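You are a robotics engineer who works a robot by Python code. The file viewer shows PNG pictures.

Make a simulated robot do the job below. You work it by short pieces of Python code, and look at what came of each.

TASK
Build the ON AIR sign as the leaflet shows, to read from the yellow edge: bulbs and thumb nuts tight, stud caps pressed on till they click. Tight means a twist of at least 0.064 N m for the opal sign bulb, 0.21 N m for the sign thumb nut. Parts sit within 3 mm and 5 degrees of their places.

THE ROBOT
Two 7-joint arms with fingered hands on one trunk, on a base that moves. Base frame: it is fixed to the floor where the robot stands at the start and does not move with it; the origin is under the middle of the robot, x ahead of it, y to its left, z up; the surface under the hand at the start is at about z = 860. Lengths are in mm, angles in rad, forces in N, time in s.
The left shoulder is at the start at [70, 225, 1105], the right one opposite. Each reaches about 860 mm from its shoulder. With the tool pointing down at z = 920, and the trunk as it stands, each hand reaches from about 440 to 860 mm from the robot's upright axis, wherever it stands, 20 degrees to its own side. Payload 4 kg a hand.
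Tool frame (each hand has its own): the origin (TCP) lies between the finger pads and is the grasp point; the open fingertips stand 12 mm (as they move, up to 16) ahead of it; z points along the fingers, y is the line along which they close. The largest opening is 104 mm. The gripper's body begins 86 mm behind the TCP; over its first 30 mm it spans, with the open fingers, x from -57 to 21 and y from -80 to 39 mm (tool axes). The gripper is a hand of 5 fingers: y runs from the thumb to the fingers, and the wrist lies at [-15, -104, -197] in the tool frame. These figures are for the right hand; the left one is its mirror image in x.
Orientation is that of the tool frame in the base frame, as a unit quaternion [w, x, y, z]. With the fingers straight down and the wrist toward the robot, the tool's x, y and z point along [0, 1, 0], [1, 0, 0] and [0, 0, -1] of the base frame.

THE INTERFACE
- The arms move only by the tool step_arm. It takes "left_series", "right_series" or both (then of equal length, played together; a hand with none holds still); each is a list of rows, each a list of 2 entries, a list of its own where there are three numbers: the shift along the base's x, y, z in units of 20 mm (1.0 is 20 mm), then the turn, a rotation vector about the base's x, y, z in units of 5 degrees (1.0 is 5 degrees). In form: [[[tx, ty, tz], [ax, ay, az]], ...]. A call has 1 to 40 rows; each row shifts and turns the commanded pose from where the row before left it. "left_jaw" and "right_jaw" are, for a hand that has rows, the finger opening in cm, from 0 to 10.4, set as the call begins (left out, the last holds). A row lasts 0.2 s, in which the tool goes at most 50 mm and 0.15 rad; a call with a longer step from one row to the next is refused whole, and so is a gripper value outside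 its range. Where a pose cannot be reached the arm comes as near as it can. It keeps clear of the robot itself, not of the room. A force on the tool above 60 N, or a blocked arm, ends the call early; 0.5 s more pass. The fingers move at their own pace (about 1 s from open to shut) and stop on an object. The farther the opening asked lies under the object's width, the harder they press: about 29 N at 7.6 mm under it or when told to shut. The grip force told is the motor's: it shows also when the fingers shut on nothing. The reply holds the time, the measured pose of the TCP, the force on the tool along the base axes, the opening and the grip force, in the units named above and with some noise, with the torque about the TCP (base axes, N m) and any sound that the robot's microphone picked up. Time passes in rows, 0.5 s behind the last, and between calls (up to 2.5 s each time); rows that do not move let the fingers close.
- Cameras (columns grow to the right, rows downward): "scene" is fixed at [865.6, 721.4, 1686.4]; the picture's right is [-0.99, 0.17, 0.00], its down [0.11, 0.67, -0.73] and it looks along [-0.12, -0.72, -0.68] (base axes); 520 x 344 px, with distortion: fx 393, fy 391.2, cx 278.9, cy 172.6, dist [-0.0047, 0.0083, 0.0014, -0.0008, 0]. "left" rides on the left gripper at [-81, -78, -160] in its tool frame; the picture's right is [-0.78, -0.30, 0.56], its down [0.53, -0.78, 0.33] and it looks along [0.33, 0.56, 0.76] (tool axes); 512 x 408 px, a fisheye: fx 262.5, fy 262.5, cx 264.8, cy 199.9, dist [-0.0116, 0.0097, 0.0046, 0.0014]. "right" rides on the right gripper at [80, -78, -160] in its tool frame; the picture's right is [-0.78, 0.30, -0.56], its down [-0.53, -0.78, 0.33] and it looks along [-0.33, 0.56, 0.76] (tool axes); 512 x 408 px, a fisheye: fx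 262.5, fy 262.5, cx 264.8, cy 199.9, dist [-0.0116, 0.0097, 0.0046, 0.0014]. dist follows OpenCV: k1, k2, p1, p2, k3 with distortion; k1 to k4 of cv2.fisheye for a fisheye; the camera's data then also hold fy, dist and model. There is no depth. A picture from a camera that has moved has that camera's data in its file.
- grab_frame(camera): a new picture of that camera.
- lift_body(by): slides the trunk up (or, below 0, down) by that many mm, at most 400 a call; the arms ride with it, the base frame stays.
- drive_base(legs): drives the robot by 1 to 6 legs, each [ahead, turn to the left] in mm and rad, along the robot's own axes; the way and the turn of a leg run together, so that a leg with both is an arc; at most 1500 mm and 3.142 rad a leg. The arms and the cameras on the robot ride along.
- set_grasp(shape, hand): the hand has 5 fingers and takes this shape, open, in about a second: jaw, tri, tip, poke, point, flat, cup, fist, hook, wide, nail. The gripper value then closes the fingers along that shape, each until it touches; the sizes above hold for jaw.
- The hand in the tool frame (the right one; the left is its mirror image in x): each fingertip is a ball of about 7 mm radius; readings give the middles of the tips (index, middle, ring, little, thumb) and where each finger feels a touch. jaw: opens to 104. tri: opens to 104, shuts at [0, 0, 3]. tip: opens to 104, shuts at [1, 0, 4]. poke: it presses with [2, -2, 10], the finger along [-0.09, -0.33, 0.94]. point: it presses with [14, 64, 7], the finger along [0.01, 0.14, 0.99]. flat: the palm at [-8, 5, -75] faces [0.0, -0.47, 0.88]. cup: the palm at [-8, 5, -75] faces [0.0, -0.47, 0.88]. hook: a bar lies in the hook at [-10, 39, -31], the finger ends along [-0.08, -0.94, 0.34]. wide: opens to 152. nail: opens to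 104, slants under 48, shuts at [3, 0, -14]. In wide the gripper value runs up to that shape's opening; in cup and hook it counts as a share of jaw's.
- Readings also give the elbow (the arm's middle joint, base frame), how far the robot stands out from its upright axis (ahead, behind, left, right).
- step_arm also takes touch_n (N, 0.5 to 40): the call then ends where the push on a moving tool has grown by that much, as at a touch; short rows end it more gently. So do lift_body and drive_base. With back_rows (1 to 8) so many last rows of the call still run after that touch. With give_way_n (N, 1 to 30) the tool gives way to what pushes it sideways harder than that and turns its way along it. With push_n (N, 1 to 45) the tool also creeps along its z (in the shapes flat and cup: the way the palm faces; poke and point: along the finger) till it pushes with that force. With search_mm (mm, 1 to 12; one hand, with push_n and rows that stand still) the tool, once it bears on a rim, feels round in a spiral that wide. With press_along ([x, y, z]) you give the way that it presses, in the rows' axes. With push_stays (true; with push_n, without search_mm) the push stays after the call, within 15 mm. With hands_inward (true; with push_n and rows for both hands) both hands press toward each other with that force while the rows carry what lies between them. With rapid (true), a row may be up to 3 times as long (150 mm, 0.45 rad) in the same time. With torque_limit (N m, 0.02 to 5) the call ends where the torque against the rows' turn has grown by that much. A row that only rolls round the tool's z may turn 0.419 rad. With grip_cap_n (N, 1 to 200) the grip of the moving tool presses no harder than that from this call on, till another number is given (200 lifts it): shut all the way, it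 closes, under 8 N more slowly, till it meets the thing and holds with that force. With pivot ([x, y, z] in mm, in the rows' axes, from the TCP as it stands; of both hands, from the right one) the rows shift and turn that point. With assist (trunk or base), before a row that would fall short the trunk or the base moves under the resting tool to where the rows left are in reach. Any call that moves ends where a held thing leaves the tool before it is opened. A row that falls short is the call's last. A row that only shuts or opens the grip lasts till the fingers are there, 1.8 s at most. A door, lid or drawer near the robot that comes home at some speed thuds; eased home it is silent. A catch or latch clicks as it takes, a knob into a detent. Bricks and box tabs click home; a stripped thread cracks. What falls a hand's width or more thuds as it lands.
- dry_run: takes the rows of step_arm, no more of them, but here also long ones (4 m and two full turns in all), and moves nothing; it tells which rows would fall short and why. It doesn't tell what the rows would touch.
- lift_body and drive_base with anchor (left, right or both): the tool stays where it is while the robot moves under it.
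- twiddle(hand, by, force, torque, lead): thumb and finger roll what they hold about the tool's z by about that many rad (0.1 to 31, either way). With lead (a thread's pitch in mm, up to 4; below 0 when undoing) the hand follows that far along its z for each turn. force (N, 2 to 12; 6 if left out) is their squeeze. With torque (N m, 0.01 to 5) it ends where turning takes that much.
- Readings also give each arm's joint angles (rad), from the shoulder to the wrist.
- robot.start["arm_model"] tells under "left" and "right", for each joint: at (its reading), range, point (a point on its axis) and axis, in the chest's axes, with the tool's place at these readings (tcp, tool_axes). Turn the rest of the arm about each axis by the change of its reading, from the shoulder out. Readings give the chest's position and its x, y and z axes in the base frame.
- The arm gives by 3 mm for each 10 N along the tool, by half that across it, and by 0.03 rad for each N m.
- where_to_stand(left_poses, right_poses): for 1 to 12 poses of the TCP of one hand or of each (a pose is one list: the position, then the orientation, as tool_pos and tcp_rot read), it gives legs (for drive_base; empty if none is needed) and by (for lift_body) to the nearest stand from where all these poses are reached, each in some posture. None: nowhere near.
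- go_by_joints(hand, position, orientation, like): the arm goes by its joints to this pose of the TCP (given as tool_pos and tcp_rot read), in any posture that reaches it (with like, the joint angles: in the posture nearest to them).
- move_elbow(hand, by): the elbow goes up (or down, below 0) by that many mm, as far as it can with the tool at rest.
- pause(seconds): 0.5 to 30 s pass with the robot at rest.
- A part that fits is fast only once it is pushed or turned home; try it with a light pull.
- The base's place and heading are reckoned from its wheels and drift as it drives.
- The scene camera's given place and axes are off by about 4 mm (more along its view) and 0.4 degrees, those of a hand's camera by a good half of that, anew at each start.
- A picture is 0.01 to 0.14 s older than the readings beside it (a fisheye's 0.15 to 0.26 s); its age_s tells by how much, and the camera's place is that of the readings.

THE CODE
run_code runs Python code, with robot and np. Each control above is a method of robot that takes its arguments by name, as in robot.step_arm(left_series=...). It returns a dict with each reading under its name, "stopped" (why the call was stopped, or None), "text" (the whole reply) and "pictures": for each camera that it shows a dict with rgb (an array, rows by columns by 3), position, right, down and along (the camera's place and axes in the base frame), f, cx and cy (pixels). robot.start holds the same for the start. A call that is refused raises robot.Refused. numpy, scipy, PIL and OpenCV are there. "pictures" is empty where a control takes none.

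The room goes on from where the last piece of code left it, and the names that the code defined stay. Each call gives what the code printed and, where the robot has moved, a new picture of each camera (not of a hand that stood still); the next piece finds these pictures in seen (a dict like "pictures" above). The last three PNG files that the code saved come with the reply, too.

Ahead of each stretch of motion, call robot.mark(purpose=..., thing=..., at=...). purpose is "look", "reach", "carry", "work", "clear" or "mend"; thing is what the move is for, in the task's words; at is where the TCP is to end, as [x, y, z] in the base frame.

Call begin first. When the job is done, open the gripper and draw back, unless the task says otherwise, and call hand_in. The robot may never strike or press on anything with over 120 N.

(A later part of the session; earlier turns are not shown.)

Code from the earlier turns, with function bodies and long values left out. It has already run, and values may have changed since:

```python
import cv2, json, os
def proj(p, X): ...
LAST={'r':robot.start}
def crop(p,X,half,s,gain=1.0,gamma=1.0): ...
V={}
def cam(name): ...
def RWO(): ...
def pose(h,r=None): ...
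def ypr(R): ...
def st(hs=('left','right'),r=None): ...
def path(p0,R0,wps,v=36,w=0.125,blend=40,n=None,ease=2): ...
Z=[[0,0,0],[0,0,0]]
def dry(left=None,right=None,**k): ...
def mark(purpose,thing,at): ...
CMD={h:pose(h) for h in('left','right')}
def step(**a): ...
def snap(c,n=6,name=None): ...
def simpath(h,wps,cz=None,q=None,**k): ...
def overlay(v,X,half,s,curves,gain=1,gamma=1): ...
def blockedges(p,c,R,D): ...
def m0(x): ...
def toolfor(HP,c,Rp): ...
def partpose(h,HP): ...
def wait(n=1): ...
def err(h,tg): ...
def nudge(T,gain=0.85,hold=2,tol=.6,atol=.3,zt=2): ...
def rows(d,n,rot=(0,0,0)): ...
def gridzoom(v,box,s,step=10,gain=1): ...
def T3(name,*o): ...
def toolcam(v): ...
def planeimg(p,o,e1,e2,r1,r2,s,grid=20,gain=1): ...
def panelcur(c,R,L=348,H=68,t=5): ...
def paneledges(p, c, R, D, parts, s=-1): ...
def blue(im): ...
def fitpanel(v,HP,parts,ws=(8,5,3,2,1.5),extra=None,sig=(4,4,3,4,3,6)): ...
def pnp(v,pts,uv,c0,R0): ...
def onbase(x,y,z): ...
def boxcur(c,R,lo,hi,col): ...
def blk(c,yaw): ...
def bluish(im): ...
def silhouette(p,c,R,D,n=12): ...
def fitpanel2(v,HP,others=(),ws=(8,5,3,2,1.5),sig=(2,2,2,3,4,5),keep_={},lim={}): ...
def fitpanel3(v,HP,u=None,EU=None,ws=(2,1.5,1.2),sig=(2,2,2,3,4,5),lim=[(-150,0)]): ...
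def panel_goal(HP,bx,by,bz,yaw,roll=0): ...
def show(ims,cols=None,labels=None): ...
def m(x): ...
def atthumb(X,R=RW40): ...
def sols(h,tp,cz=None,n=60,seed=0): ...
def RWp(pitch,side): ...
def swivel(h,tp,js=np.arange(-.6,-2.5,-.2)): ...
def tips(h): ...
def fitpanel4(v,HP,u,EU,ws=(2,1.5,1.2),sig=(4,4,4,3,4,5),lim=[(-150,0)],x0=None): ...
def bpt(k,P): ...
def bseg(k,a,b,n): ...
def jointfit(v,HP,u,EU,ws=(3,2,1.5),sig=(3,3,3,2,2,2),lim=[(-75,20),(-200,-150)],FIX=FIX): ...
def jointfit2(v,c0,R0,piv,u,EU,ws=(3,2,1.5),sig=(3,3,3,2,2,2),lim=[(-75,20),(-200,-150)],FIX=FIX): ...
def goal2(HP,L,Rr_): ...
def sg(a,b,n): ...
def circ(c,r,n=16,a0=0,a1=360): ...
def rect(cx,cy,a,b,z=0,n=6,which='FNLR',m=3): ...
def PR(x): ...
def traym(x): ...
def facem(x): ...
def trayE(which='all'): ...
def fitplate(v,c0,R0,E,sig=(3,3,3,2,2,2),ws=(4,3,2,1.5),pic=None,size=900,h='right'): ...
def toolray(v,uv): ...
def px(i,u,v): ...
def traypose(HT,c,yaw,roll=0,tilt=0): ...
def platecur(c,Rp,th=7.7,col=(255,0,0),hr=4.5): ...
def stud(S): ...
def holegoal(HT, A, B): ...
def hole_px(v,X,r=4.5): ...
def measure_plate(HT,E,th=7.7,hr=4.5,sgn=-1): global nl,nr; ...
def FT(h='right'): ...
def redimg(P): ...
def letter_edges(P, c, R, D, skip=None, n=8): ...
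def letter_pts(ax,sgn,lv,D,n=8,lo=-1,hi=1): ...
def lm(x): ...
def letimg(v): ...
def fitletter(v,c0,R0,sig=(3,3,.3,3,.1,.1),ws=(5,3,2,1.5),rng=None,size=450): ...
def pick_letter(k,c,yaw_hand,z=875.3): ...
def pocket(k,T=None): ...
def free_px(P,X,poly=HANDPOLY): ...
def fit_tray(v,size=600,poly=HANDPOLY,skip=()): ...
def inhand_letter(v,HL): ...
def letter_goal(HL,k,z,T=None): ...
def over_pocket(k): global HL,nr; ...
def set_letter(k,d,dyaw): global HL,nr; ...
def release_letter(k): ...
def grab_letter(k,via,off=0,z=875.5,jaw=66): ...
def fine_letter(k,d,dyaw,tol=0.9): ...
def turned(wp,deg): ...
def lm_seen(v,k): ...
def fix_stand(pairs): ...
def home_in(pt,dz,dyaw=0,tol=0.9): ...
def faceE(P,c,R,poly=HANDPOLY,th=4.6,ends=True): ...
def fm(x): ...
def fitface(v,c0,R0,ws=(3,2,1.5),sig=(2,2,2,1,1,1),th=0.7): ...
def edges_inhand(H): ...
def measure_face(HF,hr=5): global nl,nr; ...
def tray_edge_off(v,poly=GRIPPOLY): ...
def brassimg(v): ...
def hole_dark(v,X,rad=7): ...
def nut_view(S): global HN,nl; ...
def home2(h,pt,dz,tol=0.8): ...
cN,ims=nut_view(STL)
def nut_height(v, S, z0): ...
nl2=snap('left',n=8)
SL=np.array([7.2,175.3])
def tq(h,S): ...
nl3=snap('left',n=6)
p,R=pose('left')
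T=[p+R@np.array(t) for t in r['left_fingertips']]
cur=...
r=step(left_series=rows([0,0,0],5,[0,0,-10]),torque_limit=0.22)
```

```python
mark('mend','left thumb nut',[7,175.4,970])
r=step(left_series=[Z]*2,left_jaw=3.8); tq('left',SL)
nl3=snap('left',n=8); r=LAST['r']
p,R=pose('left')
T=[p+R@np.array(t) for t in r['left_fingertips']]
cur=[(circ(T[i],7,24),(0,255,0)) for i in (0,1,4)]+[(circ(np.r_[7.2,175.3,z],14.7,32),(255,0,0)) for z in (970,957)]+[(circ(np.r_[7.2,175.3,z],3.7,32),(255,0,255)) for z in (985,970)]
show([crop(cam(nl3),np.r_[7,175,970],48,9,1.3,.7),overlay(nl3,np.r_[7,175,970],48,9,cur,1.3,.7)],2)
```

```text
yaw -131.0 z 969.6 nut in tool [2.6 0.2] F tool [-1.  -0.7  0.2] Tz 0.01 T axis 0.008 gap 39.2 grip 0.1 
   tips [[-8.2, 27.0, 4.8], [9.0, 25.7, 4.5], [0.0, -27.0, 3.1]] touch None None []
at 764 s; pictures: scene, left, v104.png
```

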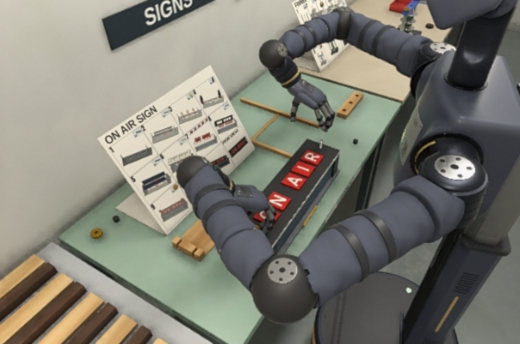

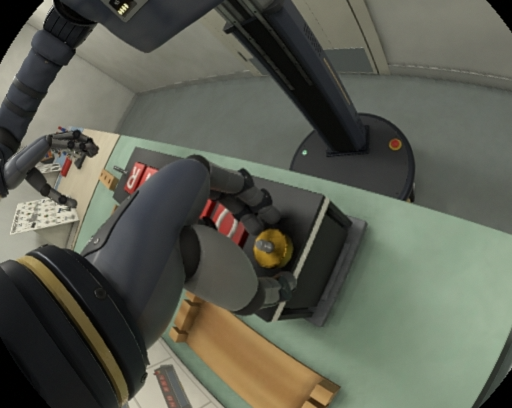

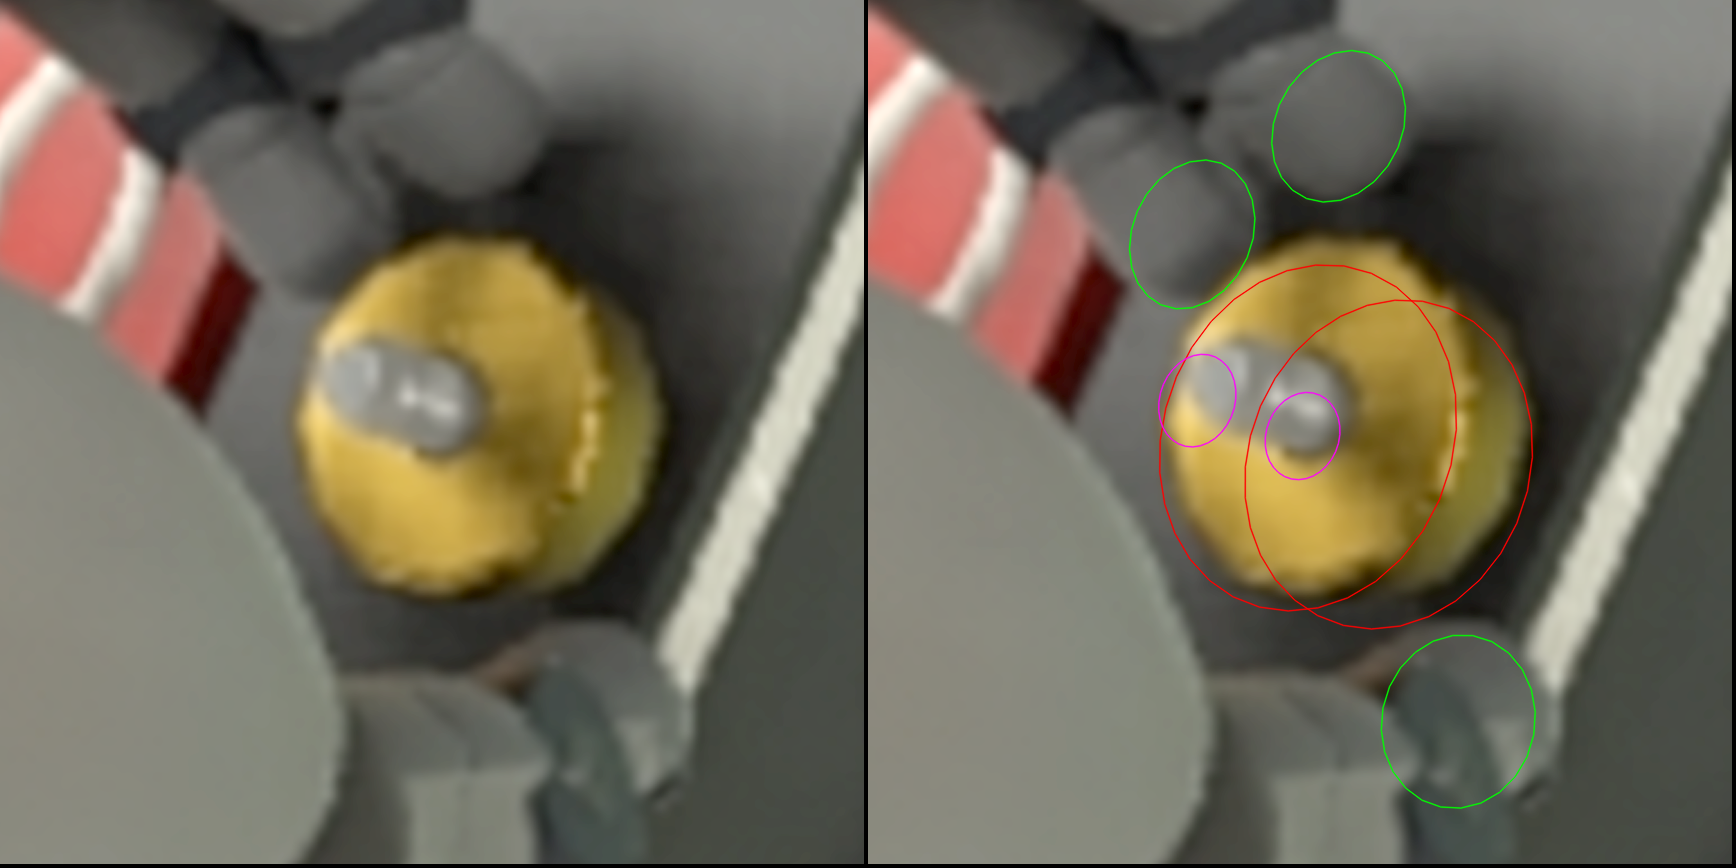

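```python
from scipy.optimize import least_squares
def nutfit(v,S,zt=970,zb=957,showit=True):
    P=cam(v); rgb=P['rgb'].astype(float)
    yel=(rgb[...,0]+rgb[...,1])/2-rgb[...,2]
    yel=yel/(rgb.sum(-1)/3+15)
    ang=np.radians(np.arange(0,360,3)); rr=np.arange(9,24,.1)
    X=np.r_[S[:2],zt]+np.stack([np.cos(ang)[:,None]*rr,np.sin(ang)[:,None]*rr,0*ang[:,None]*rr],-1)
    uv=proj(P,X).astype(np.float32); pr=cv2.remap(yel.astype(np.float32),uv[...,0],uv[...,1],cv2.INTER_CUBIC)
    edge=[]
    for a,p_ in zip(ang,pr):
        hi=np.median(p_[:25]); lo=np.median(p_[-25:]); th=(hi+lo)/2
        k=np.where(p_>th)[0]
        edge.append(rr[k[-1]] if len(k) and hi-lo>.25 else np.nan)
    return ang,np.array(edge)
import matplotlib; matplotlib.use('Agg')
import matplotlib.pyplot as plt
ims=[]
for v in (nl2,nl3):
    ims.append(planeimg(cam(v),[7.2,175.3,970],[1,0,0],[0,-1,0],(-26,26),(-26,26),14,grid=5,gain=1.3))
show(ims,2)
for v in (nl2,nl3):
    a,e=nutfit(v,SL); print(v,np.round(e,1).tolist())
```

```text
Traceback (most recent call last):
  File "code226", line 15, in <module>
    import matplotlib; matplotlib.use('Agg')
    ^^^^^^^^^^^^^^^^^
ModuleNotFoundError: No module named 'matplotlib'
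at 764 s; pictures: none, as the robot has not moved
```

```python
ims=[]
for v in (nl2,nl3):
    ims.append(planeimg(cam(v),[7.2,175.3,970],[1,0,0],[0,-1,0],(-26,26),(-26,26),14,grid=5,gain=1.3))
pl=np.zeros((400,728*2,3),np.uint8)
for v,c in ((nl2,(255,80,80)),(nl3,(80,255,80))):
    a,e=nutfit(v,SL); ok=~np.isnan(e)
    pts=np.stack([np.degrees(a[ok])*4,400-(e[ok]-10)*35],1).astype(np.int32); cv2.polylines(pl,[pts],False,c,1)
for x in range(0,360,30): cv2.line(pl,(x*4,0),(x*4,400),(90,90,90),1)
show([np.vstack([np.hstack(ims),pl])],1)
```

```text
at 764 s; pictures: v105.png
```

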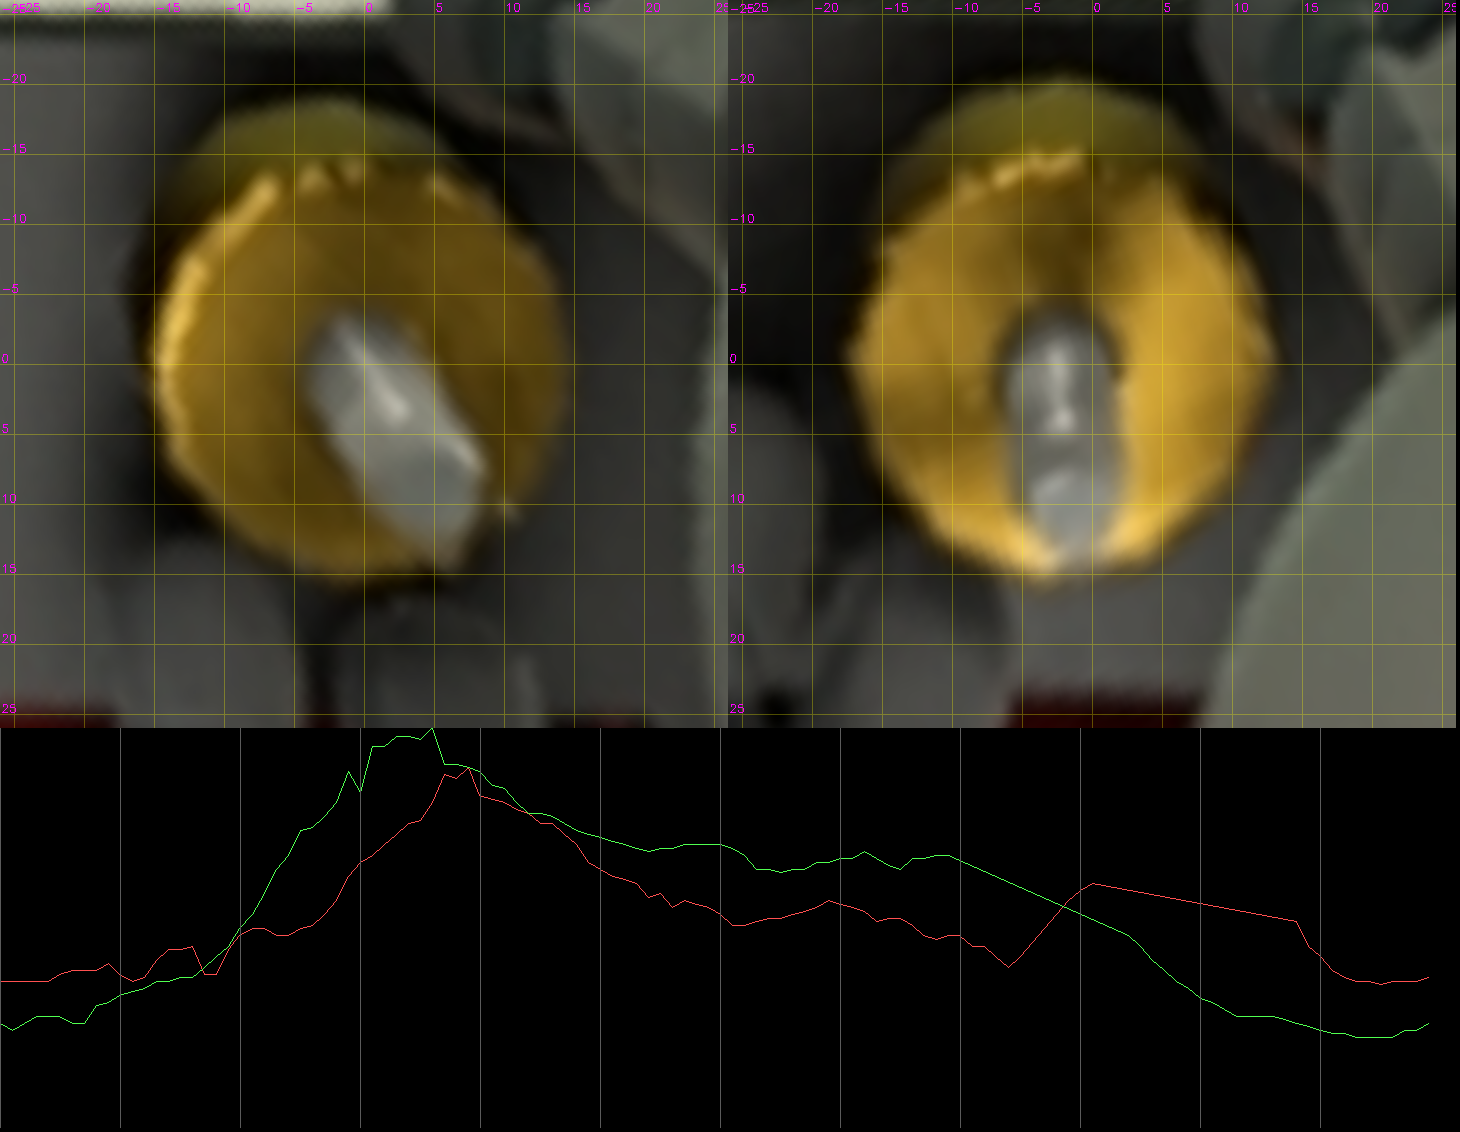

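```python
def nutc(v,S,zt=970):
    S=np.array(S[:2],float)
    for it in range(2):
        a,e=nutfit(v,S,zt); C=cam(v); pc=V[v]['pose'][0]+V[v]['pose'][1]@np.array([-81 if v[0]=='L' else 80,-78,-160.])
        ac=np.arctan2(pc[1]-S[1],pc[0]-S[0]); da=np.abs((a-ac+np.pi)%(2*np.pi)-np.pi)
        ok=~np.isnan(e)&(da>np.radians(88))&(da<np.radians(150))
        f=least_squares(lambda x:np.hypot(e[ok]*np.cos(a[ok])-x[0],e[ok]*np.sin(a[ok])-x[1])-14.7,[0,0],loss='soft_l1',f_scale=.4)
        S=S+f.x
    p,R=V[v]['pose']; print('nut',np.round(S,1),'in tool',np.round(R.T@(np.r_[S,zt]-p),1),'n',ok.sum(),'rms',np.round(f.fun.std(),2))
    return S
nutc(nl2,SL); nutc(nl3,SL)
p,R=pose('left'); print(p,CMD['left'][0])
mark('reach','left thumb nut',[7,174,969.5])
r=step(left_series=rows(R@np.array([2.4,0.6,0]),1)+[Z]*1); tq('left',SL)
nl4=snap('left',n=6); S4=nutc(nl4,SL)
```

```text
nut [  6.8 174.7] in tool [-4.8  0.3 -0.1] n 41 rms 0.41
nut [  4.5 174.2] in tool [ 1.4  2.7 -0.4] n 42 rms 0.3
[  5.30828515 177.14836702 969.6       ] [  5.5 175.8 969.4]
yaw -131.0 z 969.2 nut in tool [-0.1 -2.1] F tool [ 0.8  1.  -2. ] Tz 0.0 T axis 0.002 gap 38.6 grip 0.1 
   tips [[-9.0, 25.9, 3.5], [9.0, 25.7, 4.5], [0.0, -27.0, 3.1]] touch None None []
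nut [  4.  172.7] in tool [-0.8  1.9 -0.8] n 41 rms 0.31
at 765 s; pictures: scene
```

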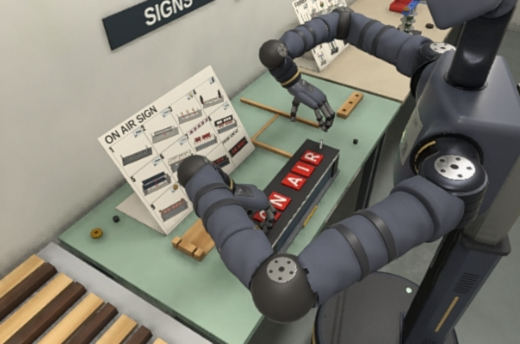

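```python
def circum(h):
    t=np.array(LAST['r'][h+'_fingertips'])[[0,1,4],:2]
    A=2*(t[1:]-t[0]); b=(t[1:]**2).sum(1)-(t[0]**2).sum(); c=np.linalg.solve(A,b); print('tips centre',np.round(c,1),'R',np.round(np.linalg.norm(t[0]-c),1)); return c
r=step(left_series=[Z]*1,left_jaw=0); tq('left',S4); circum('left')
```

```text
yaw -131.0 z 969.6 nut in tool [-1.   1.9] F tool [ 0.8  0.1 -0.7] Tz 0.01 T axis 0.008 gap 19.9 grip 12.8 
   tips [[-9.9, 19.0, 4.2], [9.0, 12.5, 4.0], [-0.7, -20.9, 2.5]] touch None None []
tips centre [-6.3 -1.2] R 20.5
at 766 s; pictures: scene, left
```

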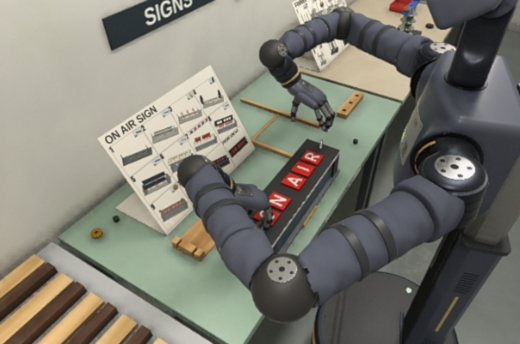

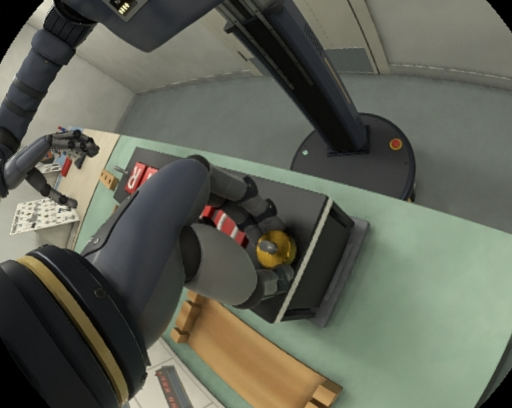

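```python
wait(); tq('left',S4); circum('left')
nl5=snap('left',n=4); r=LAST['r']
p,R=pose('left')
T=[p+R@np.array(t) for t in r['left_fingertips']]
cur=[(circ(T[i],7,24),(0,255,0)) for i in (0,1,4)]+[(circ(np.r_[S4,z],14.7,32),(255,0,0)) for z in (970,957)]+[(circ(np.r_[S4,z],3.7,32),(255,0,255)) for z in (985,970)]
show([crop(cam(nl5),np.r_[S4,970],48,9,1.3,.7),overlay(nl5,np.r_[S4,970],48,9,cur,1.3,.7)],2)
```

```text
yaw -131.0 z 970.4 nut in tool [-2.   2.6] F tool [ 3.1 -0.1 -0.1] Tz -0.05 T axis -0.058 gap 16.1 grip 24.6 
   tips [[-8.5, 15.1, 3.7], [9.1, 8.0, 1.9], [2.9, -14.5, 1.8]] touch [[-8.3, 13.9, 3.8], [8.1, 7.1, 2.4], None, None, [1.8, -13.7, 1.8]] None []
tips centre [-4.5 -0.4] R 16.0
at 767 s; pictures: scene, left, v106.png
```

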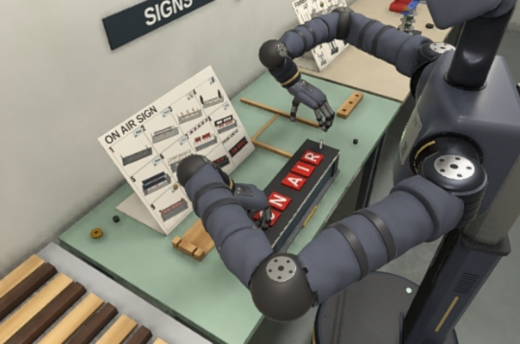

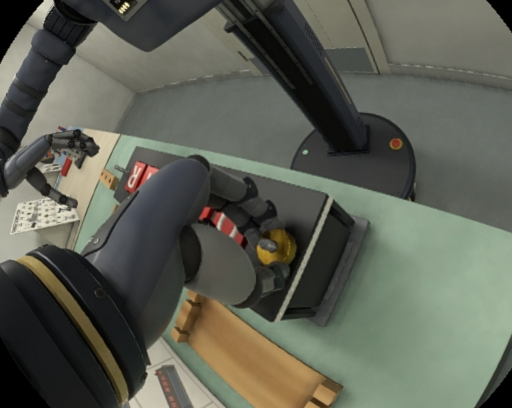

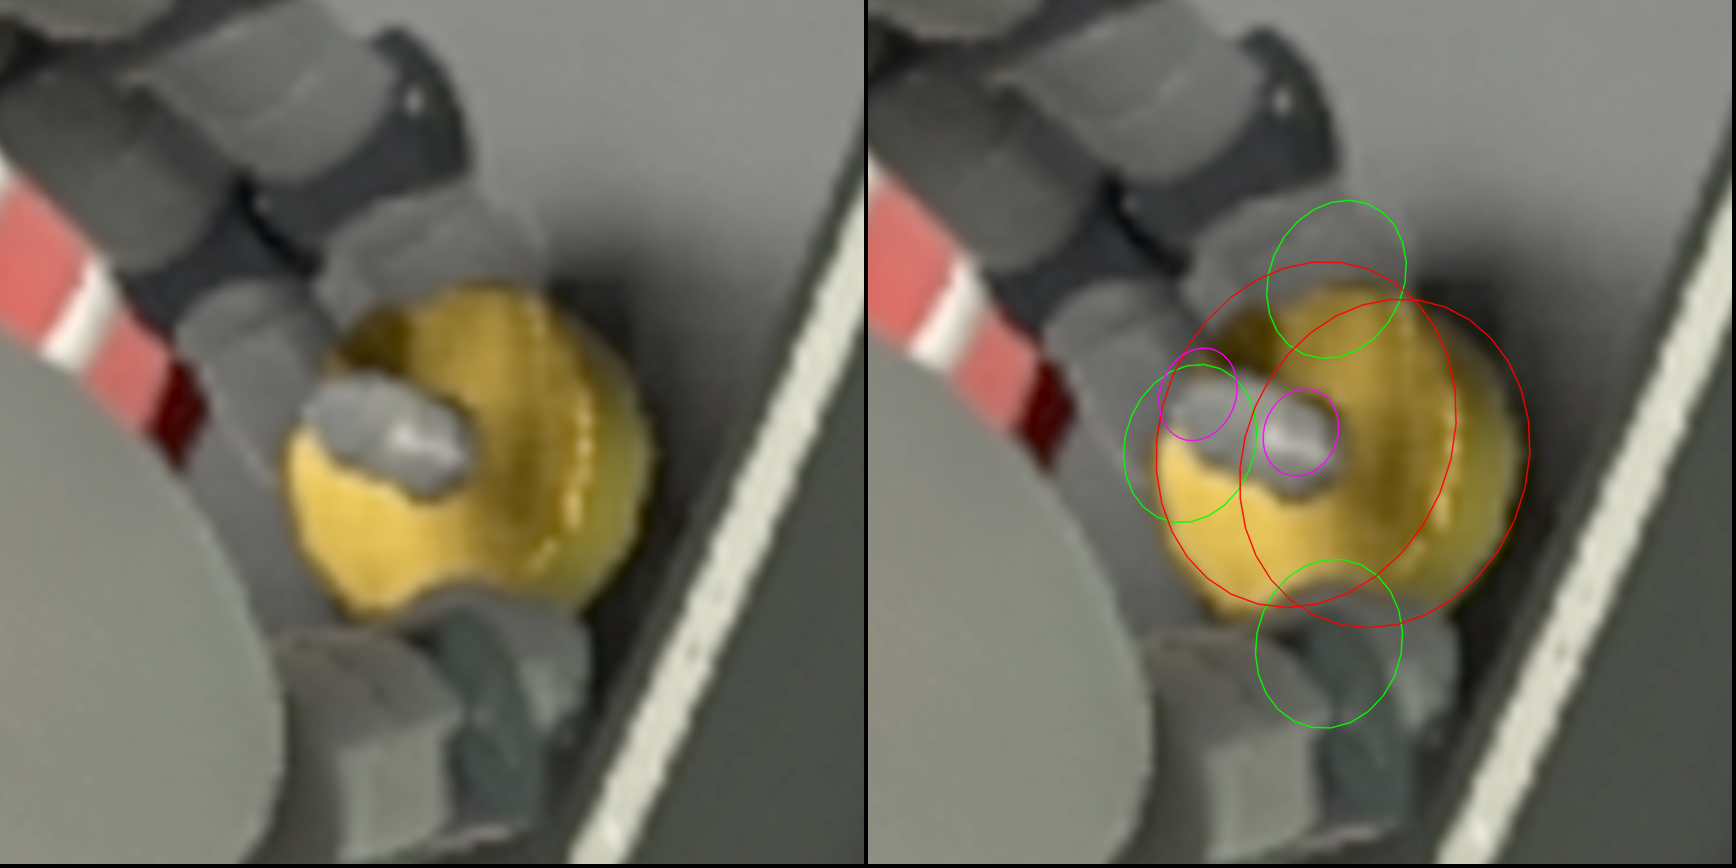

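```python
mark('work','left thumb nut',[7,174,969.5])
best=-1
for i in range(4):
    r=step(left_series=rows([0,0,0],2,[0,0,-5])); t=tq('left',S4); circum('left')
    if t>0.235 or t<best-0.05: break
    best=max(best,t)
```

```text
yaw -135.7 z 969.7 nut in tool [-7.5  0.9] F tool [10.1  2.6 -1.4] Tz 0.07 T axis 0.041 gap 7.3 grip 29.0 
   tips [[-11.1, 12.6, 4.2], [12.7, 1.6, -0.2], [9.1, -3.7, -0.8]] touch [[-9.8, 12.6, 4.3], None, None, None, [6.8, -3.6, -1.4]] None []
tips centre [0.3 6.1] R 13.2
yaw -140.7 z 970.1 nut in tool [-10.9  -1.5] F tool [18.  10.7  1.4] Tz 0.15 T axis 0.060 gap 1.8 grip 28.7 
   tips [[-7.1, 9.7, 5.7], [8.4, 3.7, 2.7], [6.1, 0.1, -2.5]] touch [[-6.5, 9.0, 5.0], None, None, None, [4.4, 0.6, -0.2]] None []
tips centre [0.5 6.2] R 8.3
yaw -145.8 z 971.8 nut in tool [-11.5  -6.3] F tool [21.5 16.3 -1.2] Tz 0.28 T axis 0.228 gap 0.0 grip 29.5 
   tips [[-8.4, 6.4, 4.0], [8.3, 4.8, 3.0], [4.4, 3.0, -1.6]] touch [[-10.0, 6.1, 3.5], None, None, None, None] None []
tips centre [ 0.9 15.7] R 13.1
yaw -150.7 z 971.7 nut in tool [-11.4  -4.7] F tool [21.  17.7  0.5] Tz 0.28 T axis 0.178 gap 0.0 grip 28.7 
   tips [[-8.4, 6.4, 4.0], [8.3, 4.8, 3.0], [3.7, 2.7, -1.9]] touch [[-10.9, 6.1, 4.5], None, None, None, None] None []
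tips centre [ 0.9 15. ] R 12.6
at 770 s; pictures: scene, right, left
```

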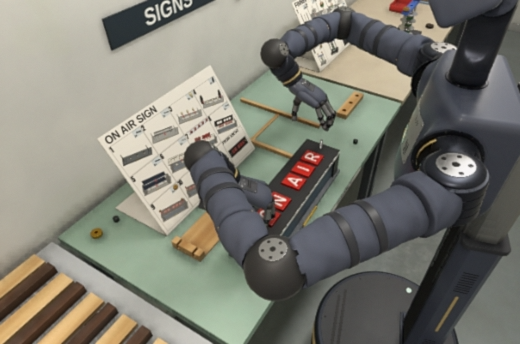

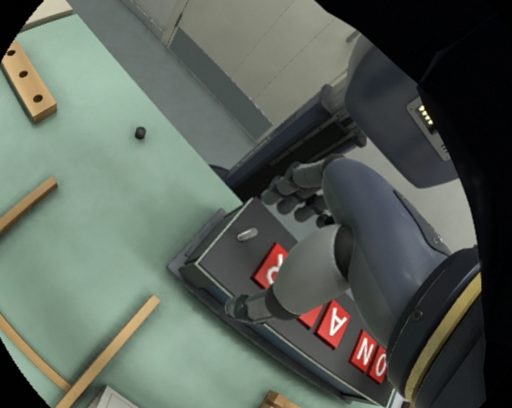

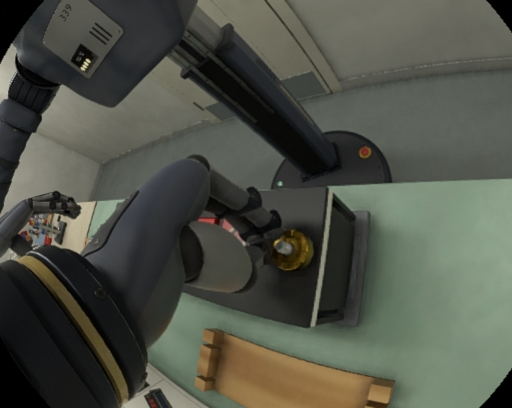

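```python
nl6=snap('left',n=4); r6=LAST['r']
mark('mend','left thumb nut',[7,174,969.5])
r=step(left_series=[Z]*3,left_jaw=4.0); tq('left',S4)
nl7=snap('left',n=8)
S6=nutc(nl6,S4); S7=nutc(nl7,S4); st('left')
ims=[planeimg(cam(v),[7.2,175.3,970],[1,0,0],[0,-1,0],(-26,26),(-26,26),12,grid=5,gain=1.3) for v in (nl4,nl6,nl7)]
show(ims,3)
```

```text
yaw -150.7 z 973.9 nut in tool [-15.4  -8.1] F tool [  1.1  -2.2 -10.7] Tz 0.02 T axis 0.066 gap 40.8 grip 0.1 
   tips [[-8.7, 26.9, 3.9], [8.9, 27.4, 4.4], [-0.5, -30.2, 3.2]] touch [None, [11.2, 25.4, 10.8], None, None, None] None []
nut [  5.5 175.5] in tool [-13.2  -7.4   1.4] n 42 rms 0.52
nut [  5.3 173.1] in tool [-15.2  -9.5   3.3] n 42 rms 0.32
left p [  4.6 155.3 973.9] ypr [-150.7    1.4    1.3] F [ 2.6  0.4 10.7] T [-0.19  0.17  0.02] gap 40.8 grip 0.1 elb [-153.  371. 1184.] q [ 1.46  0.74 -1.55  1.65  2.11 -1.77 -1.95]
  stopped: None | clock: 773.8 | left_mean force: [-0.81, -1.45, 6.31] | left_touch: [-, [11.2, 25.4, 10.8], -, -, -] | right_mean force: [0.07, -0.09, -0.04] | left joints allow a turn about the tool's z of: [1.396, -4.363] | chest z 1216.0
at 774 s; pictures: scene, right, left, v107.png
```

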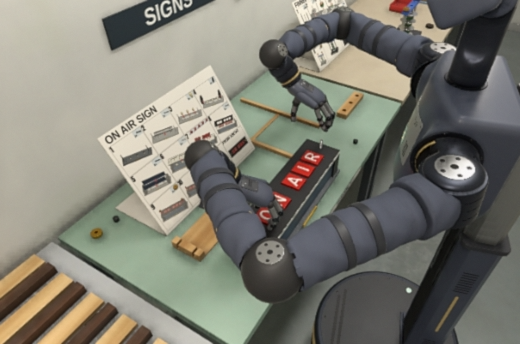

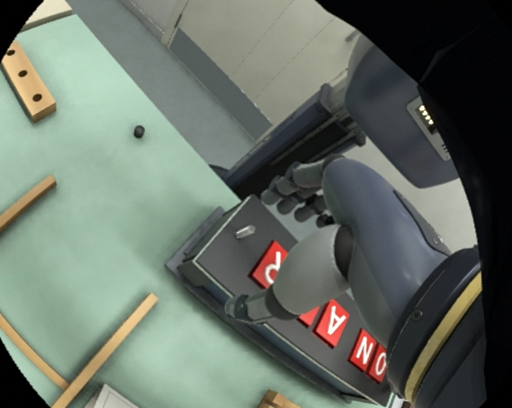

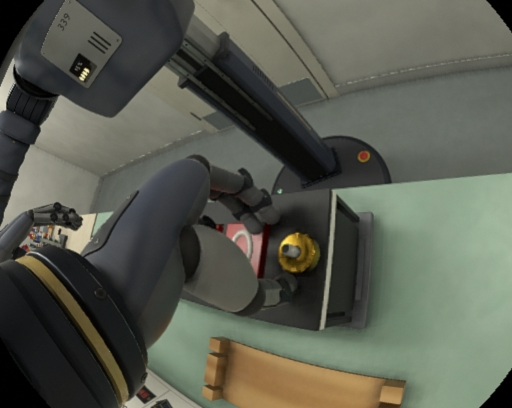

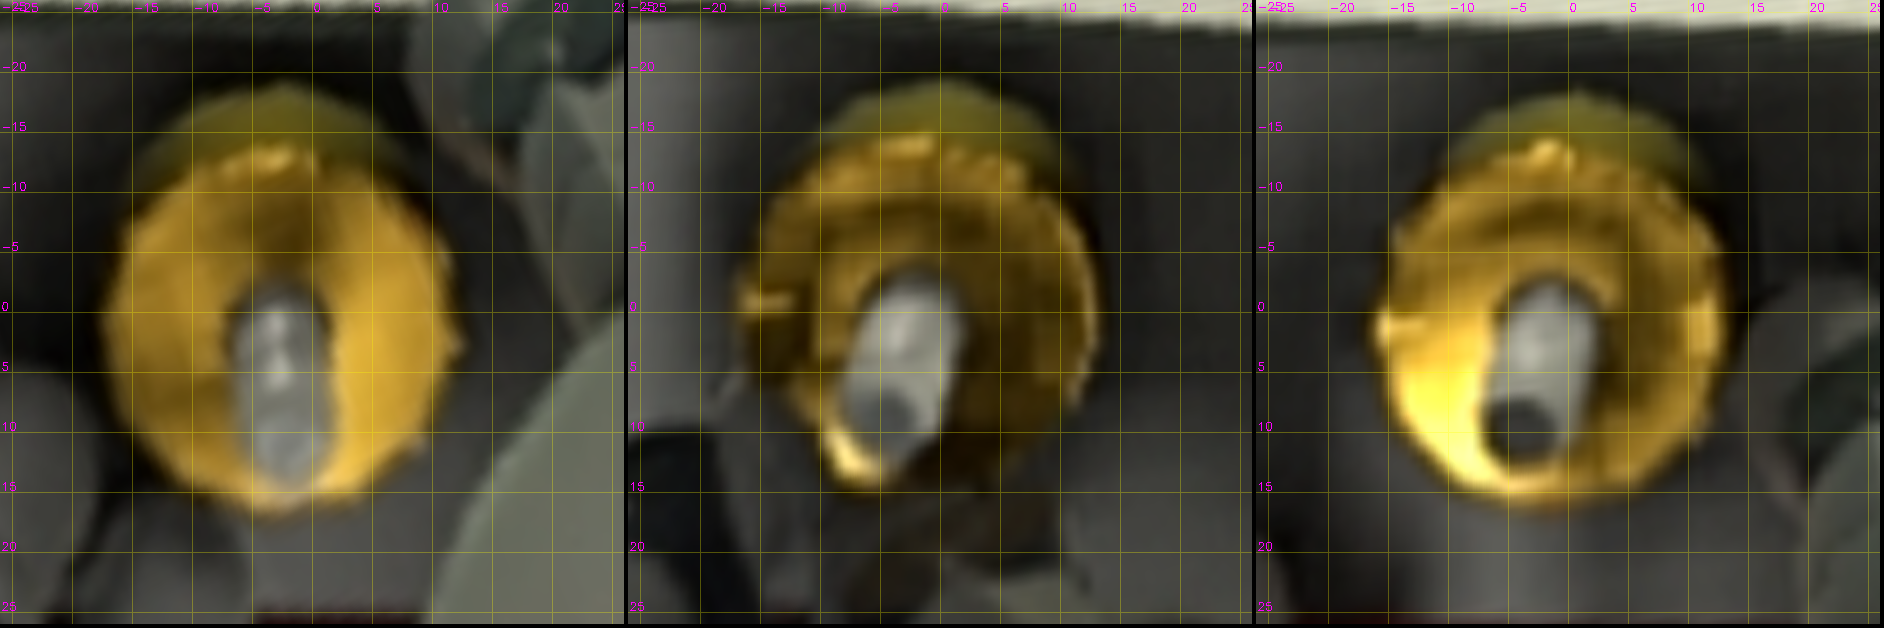

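```python
print(CMD['left'][0],ypr(CMD['left'][1]))
mark('clear','left thumb nut',[7,174,1005])
r=step(left_series=rows([0,0,36],3)+[Z]); st('left'); print(CMD['left'][0]-pose('left')[0])
nl8=snap('left',n=6)
show([crop(cam(nl8),np.r_[7,150,965],90,5,1.3,.7)],1)
am=robot.start['arm_model']['left']; print(am)
```

```text
[  6.91655025 173.77185204 969.40111004] [-151.   -0.    0.]
left p [   8.3  174.9 1004.2] ypr [-151.2   -0.     0. ] F [-0.3 -0.6 -0.6] T [ 0.    0.   -0.02] gap 41.1 grip 0.0 elb [-158.  374. 1199.] q [ 1.51  0.76 -1.52  1.64  2.12 -1.84 -1.93]
  stopped: None | clock: 775.0 | left joints allow a turn about the tool's z of: [1.396, -4.538] | chest z 1214.4
[-1.3626194  -1.15303902  1.20111004]
{'at': [1.43396, 0.64176, -0.60912, 1.72892, 0.98018, -2.0101, 0.64909], 'range': [[-1.15192, 2.96706], [-0.40143, 2.56563], [-2.56563, 2.56563], [0.03491, 2.51327], [-2.86234, 2.86234], [-2.00713, 2.00713], [-3.00197, 3.00197]], 'point': [[69.8, 155.0, 0.1], [69.8, 225.0, 0.1], [148.3, 284.3, -10.7], [340.7, 413.4, -20.6], [389.6, 369.5, 56.4], [457.1, 254.2, 219.4], [490.2, 254.2, 175.5]], 'axis': [[0.0, -1.0, 0.0], [0.1362, 0.0, 0.9907], [-0.7936, -0.5986, 0.1091], [0.4085, -0.6569, -0.6337], [-0.3204, 0.5469, -0.7735], [-0.4824, -0.7969, -0.3637], [-0.6016, -0.0004, 0.7988]], 'slides': [False, False, False, False, False, False, False], 'tcp': [561.5, 239.3, 22.2], 'tool_axes': [[-0.0006, 1.0, 0.0], [1.0, 0.0006, -0.0002], [-0.0002, 0.0, -1.0]]}
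at 775 s; pictures: scene, left, v108.png
```

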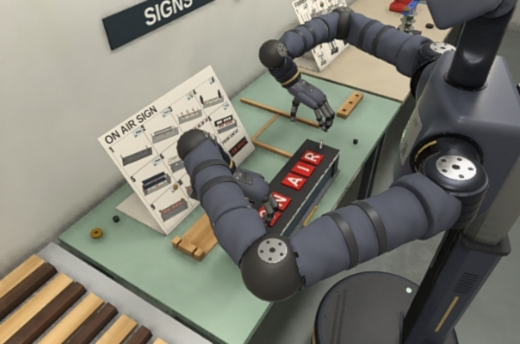

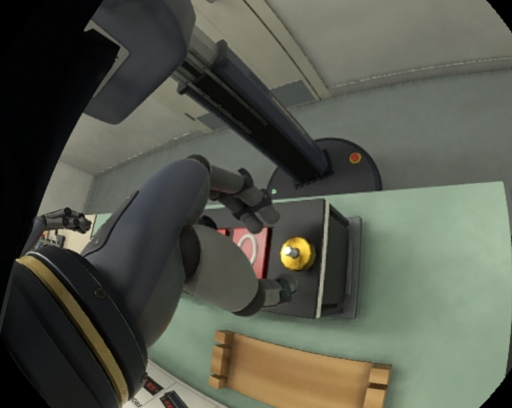

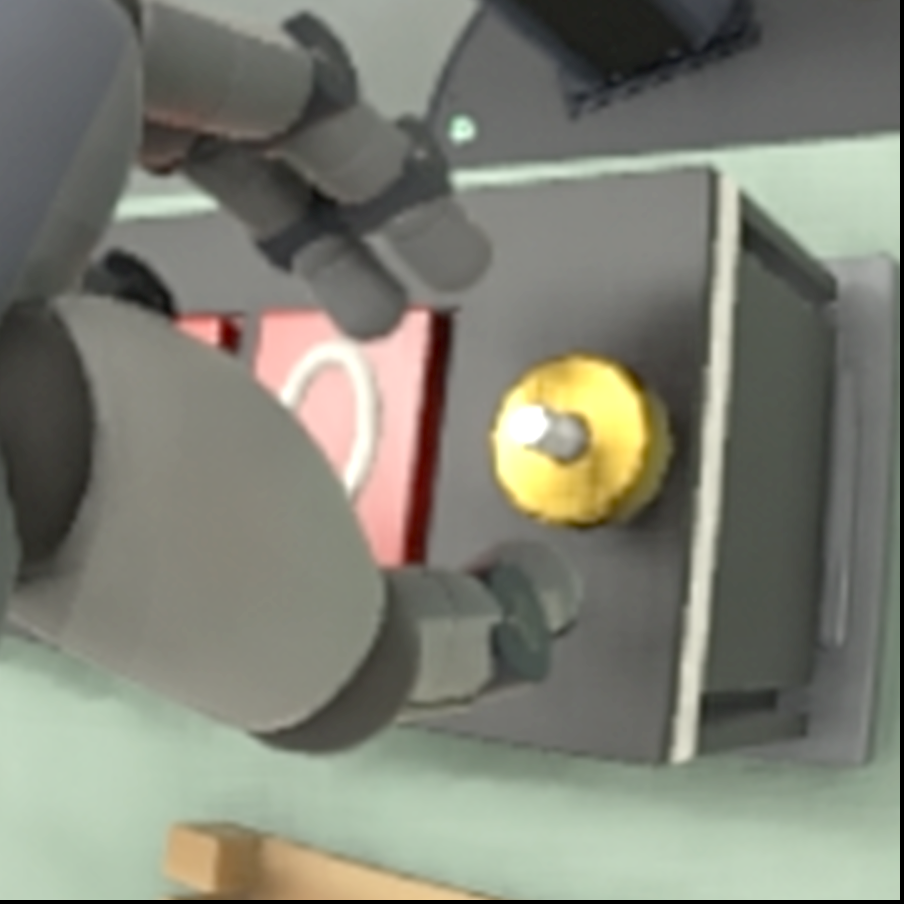

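```python
seen_=set()
for k,v in V.items():
    r_=v.get('r')
    if not r_: continue
    t=r_.get('text','')
    if ('roll' in t or 'slip' in t or 'stroke' in t) and t not in seen_:
        seen_.add(t); print('==',k); print('\n'.join(l for l in t.split('\n') if not l.startswith('right') and not any(l.startswith(x) for x in ['trunk','robot x','stands','chest','left_joint','left_elbow'])))
print([ (k,v['r']['clock'],v['r']['left_shape'],v['r']['left_finger_gap'],v['r']['left_gripper_force'],v['r']['left_fingertips'][0],v['r']['left_fingertips'][4],v['r'].get('left_touch')) for k,v in V.items() if v.get('r') and v['r'].get('clock',0)>640 and k[0]=='L'])
```

```text
== R_19
clock: 68.4
left_tool_pos: [859.8, 170.2, 1078.9]
left_tcp_rot: [0.0, 0.907, 0.422, -0.001]
left_contact_force: [0.1, 1.1, 0.8]
left_ft_torque: [0.0, -0.03, 0.03]
left_finger_gap: 73.7
left_gripper_force: 0.0
left_shape: jaw
left_fingertips: [[-6.1, 43.1, 3.9], [12.0, 43.3, 3.7], [26.4, 44.5, -0.1], [43.6, 45.1, -12.9], [-0.2, -43.7, 2.4]]
fingers rolled: 6.336
strokes: 9
== R_20
clock: 119.5
left_tool_pos: [859.9, 170.3, 1078.9]
left_tcp_rot: [0.0, 0.907, 0.422, -0.001]
left_contact_force: [0.2, 0.4, -1.0]
left_mean force: [0.05, -0.04, 0.17]
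left_ft_torque: [-0.01, -0.02, 0.05]
left_finger_gap: 73.7
left_gripper_force: 0.0
left_shape: jaw
left_fingertips: [[-6.1, 43.1, 3.9], [12.0, 43.3, 3.7], [26.4, 44.5, -0.1], [43.6, 45.1, -12.9], [-0.2, -43.7, 2.4]]
fingers rolled: 9.704
strokes: 15
stopped: the twist at the wrist rose to the torque asked for
== R_25
clock: 196.3
left_tool_pos: [859.8, 170.9, 1080.8]
left_tcp_rot: [0.0, 0.907, 0.422, -0.001]
left_contact_force: [0.2, -0.3, 0.4]
left_mean force: [0.03, -0.02, -0.03]
left_ft_torque: [0.0, -0.01, -0.01]
left_finger_gap: 73.7
left_gripper_force: 0.1
left_shape: jaw
left_fingertips: [[-6.1, 43.1, 3.9], [12.0, 43.3, 3.7], [26.4, 44.5, -0.1], [43.6, 45.1, -12.9], [-0.2, -43.7, 2.4]]
fingers rolled: 14.818
strokes: 22
stopped: the twist at the wrist rose to the torque asked for
== R_29
clock: 267.6
left_tool_pos: [859.6, 170.8, 1080.1]
left_tcp_rot: [0.0, 0.907, 0.422, -0.001]
left_contact_force: [0.6, 0.3, 0.1]
left_mean force: [-0.04, -0.05, 0.11]
left_ft_torque: [-0.01, -0.04, 0.02]
left_finger_gap: 73.7
left_gripper_force: 0.0
left_shape: jaw
left_fingertips: [[-6.1, 43.1, 3.9], [12.0, 43.3, 3.7], [26.4, 44.5, -0.1], [43.6, 45.1, -12.9], [-0.2, -43.7, 2.4]]
fingers rolled: 15.045
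strokes: 22
stopped: the twist at the wrist rose to the torque asked for
== L_184
clock: 679.4
left_tool_pos: [814.3, 138.5, 972.2]
left_tcp_rot: [0.002, 0.944, -0.33, 0.0]
left_contact_force: [0.0, -0.1, -0.3]
left_ft_torque: [-0.01, 0.0, -0.02]
left_finger_gap: 34.6
left_gripper_force: 0.1
left_shape: tip
left_fingertips: [[-2.1, 24.7, 3.9], [8.1, -2.3, -50.6], [25.1, -6.0, -59.0], [36.1, -6.4, -64.7], [1.2, -23.5, 3.6]]
fingers rolled: 12.549
strokes: 20
== L_185
clock: 737.7
left_tool_pos: [808.3, 124.3, 970.7]
left_tcp_rot: [0.002, 0.738, -0.675, -0.003]
left_contact_force: [5.3, 5.5, 5.6]
left_mean force: [4.21, 2.24, 4.96]
left_ft_torque: [-0.01, 0.07, -0.13]
left_finger_gap: 36.2
left_gripper_force: 0.1
left_shape: tip
left_fingertips: [[-0.5, 25.0, 4.3], [9.5, -2.8, -46.8], [25.0, -6.6, -55.8], [36.5, -8.6, -60.8], [-0.1, -26.8, 2.8]]
left_touch: [[5.4, 27.5, 8.7], -, -, -, -]
fingers rolled: 9.669
strokes: 14
stopped: it turns too hard, or the strokes slip, at about 0.16 N m
[('L_184', 679.4, 'tip', 34.6, 0.1, [-2.1, 24.7, 3.9], [1.2, -23.5, 3.6], None), ('L_185', 737.7, 'tip', 36.2, 0.1, [-0.5, 25.0, 4.3], [-0.1, -26.8, 2.8], [[5.4, 27.5, 8.7], None, None, None, None]), ('L_186', 742.8, 'tri', 96.0, 0.0, [-8.1, 57.7, 3.1], [0.6, -58.6, 1.7], None), ('L_187', 747.5, 'tri', 15.2, 18.8, [-8.6, 14.7, 4.5], [0.2, -16.1, 3.0], [[-8.9, 12.8, 4.0], [8.0, 12.3, 2.1], None, None, [-0.1, -15.0, 2.3]]), ('L_188', 747.5, 'tri', 15.2, 18.8, [-8.6, 14.7, 4.5], [0.2, -16.1, 3.0], [[-8.9, 12.8, 4.0], [8.0, 12.3, 2.1], None, None, [-0.1, -15.0, 2.3]]), ('L_190', 753.2, 'tri', 9.5, 1.4, [-8.5, 14.7, 4.5], [8.2, -10.8, 1.9], [[-9.2, 13.1, 4.4], [5.4, 7.5, 2.6], None, None, [6.7, -10.6, 0.7]]), ('L_191', 755.0, 'tri', 33.7, 0.1, [-9.2, 25.0, 4.2], [0.1, -25.7, 3.0], None), ('L_192',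 761.2, 'tri', 13.2, 28.7, [-8.8, 12.7, 4.1], [-5.9, -13.3, 1.8], [[-9.3, 13.5, 4.5], [7.9, 12.7, 3.2], None, None, [-4.8, -12.7, 2.3]]), ('L_193', 764.4, 'tri', 39.2, 0.1, [-8.2, 27.0, 4.8], [0.0, -27.0, 3.1], None), ('L_194', 765.2, 'tri', 38.6, 0.1, [-9.0, 25.9, 3.5], [0.0, -27.0, 3.1], None), ('L_195', 766.8, 'tri', 16.1, 24.6, [-8.5, 15.1, 3.7], [2.9, -14.5, 1.8], [[-8.3, 13.9, 3.8], [8.1, 7.1, 2.4], None, None, [1.8, -13.7, 1.8]]), ('L_196', 770.1, 'tri', 0.0, 28.7, [-8.4, 6.4, 4.0], [3.7, 2.7, -1.9], [[-10.9, 6.1, 4.5], None, None, None, None]), ('L_197', 773.8, 'tri', 40.8, 0.1, [-8.7, 26.9, 3.9], [-0.5, -30.2, 3.2], [None, [11.2, 25.4, 10.8], None, None, None]), ('L_198', 775.0, 'tri', 41.1, 0.0, [-8.7, 26.9, 3.9], [0.4, -27.7, 2.5], None)]
at 775 s; pictures: none, as the robot has not moved
```

```python
def Rside(psi,th,h='left'):
    a,t=np.radians([psi,th]); z=np.array([np.cos(a)*np.cos(t),np.sin(a)*np.cos(t),-np.sin(t)])
    y=np.array([-np.sin(a),np.cos(a),0])*(1 if h=='left' else -1); return np.stack([np.cross(y,z),y,z],1)
print(np.round(Rside(-241,90)-pose('left')[1],2))
S8=nutc(nl8,SL)
SL=np.array([6.2,174.6])
Rg=Rside(-72,20); pg=np.r_[SL,967.5]
wp=[(np.array([6,195,1035.]),Rside(-165,72)),(np.array([-2,220,1020.]),Rside(-112,46)),(pg-Rg[:,2]*48+[0,0,3],Rg)]
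dry(left=wp+[(pg,Rg),(pg,Rside(-112,20))])
```

```text
[[ 0.  0. -0.]
 [ 0. -0.  0.]
 [-0.  0.  0.]]
nut [  5.3 176. ] in tool [-2.4  2.1 34.2] n 42 rms 0.22
34 rows: every row is in reach
left fingertips at the last pose, as now bent (base frame): [[820.0, 111.0, 975.0], [826.0, 113.0, 958.0], [862.0, 173.0, 963.0], [871.0, 179.0, 955.0], [797.0, 161.0, 967.0]]
at 775 s; pictures: scene
```

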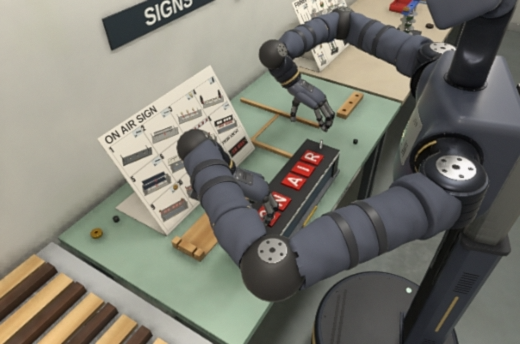

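```python
simpath('left',wp+[(pg,Rg),(pg,Rside(-112,20))])
for p_,R_ in path(*CMD['left'],wp+[(pg,Rg)])[::3]:
    print(np.round(p_),'wrist',np.round(p_+R_@[15,-104,-197]),'cam',np.round(p_+R_@[-81,-78,-160]),'knuckle',np.round(p_+R_@[58,30,-80]))
```

```text
0 [   7.  174. 1006.] [ 1.51  0.76 -1.52  1.63  2.14 -1.84 -1.9 ] 0.0 0.0 elb [-160.  375. 1200.]
3 [   7.  180. 1013.] [ 1.52  0.82 -1.52  1.61  2.21 -1.75 -1.65] 0.0 0.0 elb [-174.  385. 1202.]
6 [   6.  185. 1021.] [ 1.53  0.89 -1.53  1.61  2.26 -1.64 -1.37] 0.0 0.0 elb [-196.  397. 1206.]
9 [   6.  191. 1028.] [ 1.54  0.98 -1.55  1.64  2.29 -1.51 -1.09] 0.0 0.0 elb [-222.  409. 1209.]
12 [   4.  199. 1030.] [ 1.54  1.08 -1.56  1.68  2.32 -1.37 -0.83] 0.0 0.0 elb [-253.  420. 1209.]
15 [   2.  207. 1028.] [ 1.51  1.19 -1.59  1.72  2.37 -1.22 -0.61] 0.0 0.0 elb [-289.  429. 1205.]
18 [  -1.  215. 1021.] [ 1.46  1.32 -1.61  1.78  2.44 -1.03 -0.43] 0.0 0.0 elb [-331.  434. 1202.]
21 [  -4.  219. 1011.] [ 1.37  1.45 -1.65  1.87  2.58 -0.78 -0.35] 0.0 0.0 elb [-376.  433. 1201.]
24 [ -6. 217. 996.] [-0.14  1.51 -0.29  1.99  2.83 -0.5  -0.46] 0.0 0.0 elb [-418.  426. 1187.]
27 [  5. 179. 970.] [-0.13  1.34 -0.37  2.04  2.76 -0.34 -0.4 ] 0.0 0.0 elb [-423.  415. 1129.]
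30 [  6. 175. 968.] [ 0.31  1.19 -0.64  1.78  2.53 -0.84 -0.25] 0.0 0.0 elb [-371.  410. 1092.]
33 [  6. 175. 968.] [ 0.5   1.05 -0.71  1.59  2.44 -1.17 -0.24] 0.0 0.0 elb [-326.  400. 1069.]
end [ 0.5   1.05 -0.71  1.59  2.44 -1.17 -0.24] 0.0 0.0
[   7.  174. 1006.] wrist [ 105.  215. 1203.] cam [  33.  284. 1166.] knuckle [  12.  109. 1086.]
[   7.  179. 1013.] wrist [ 103.  245. 1204.] cam [  10.  288. 1176.] knuckle [  38.  117. 1090.]
[   6.  185. 1021.] wrist [  91.  276. 1207.] cam [ -13.  285. 1188.] knuckle [  64.  136. 1092.]
[   6.  191. 1028.] wrist [  71.  305. 1209.] cam [ -31.  278. 1199.] knuckle [  83.  165. 1091.]
[   5.  198. 1030.] wrist [  47.  334. 1203.] cam [ -41.  274. 1205.] knuckle [  92.  202. 1085.]
[   2.  207. 1028.] wrist [  16.  365. 1185.] cam [ -46.  281. 1202.] knuckle [  89.  244. 1069.]
[  -1.  215. 1021.] wrist [ -24.  390. 1158.] cam [ -53.  294. 1192.] knuckle [  73.  282. 1047.]
[  -3.  219. 1011.] wrist [ -75.  400. 1121.] cam [ -70.  307. 1172.] knuckle [  47.  309. 1019.]
[ -6. 218. 997.] wrist [-130.  387. 1073.] cam [ -98.  312. 1141.] knuckle [ 15. 318. 984.]
[  3. 185. 972.] wrist [-155.  334. 1025.] cam [-109.  277. 1103.] knuckle [  2. 284. 945.]
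at 775 s; pictures: none, as the robot has not moved
```

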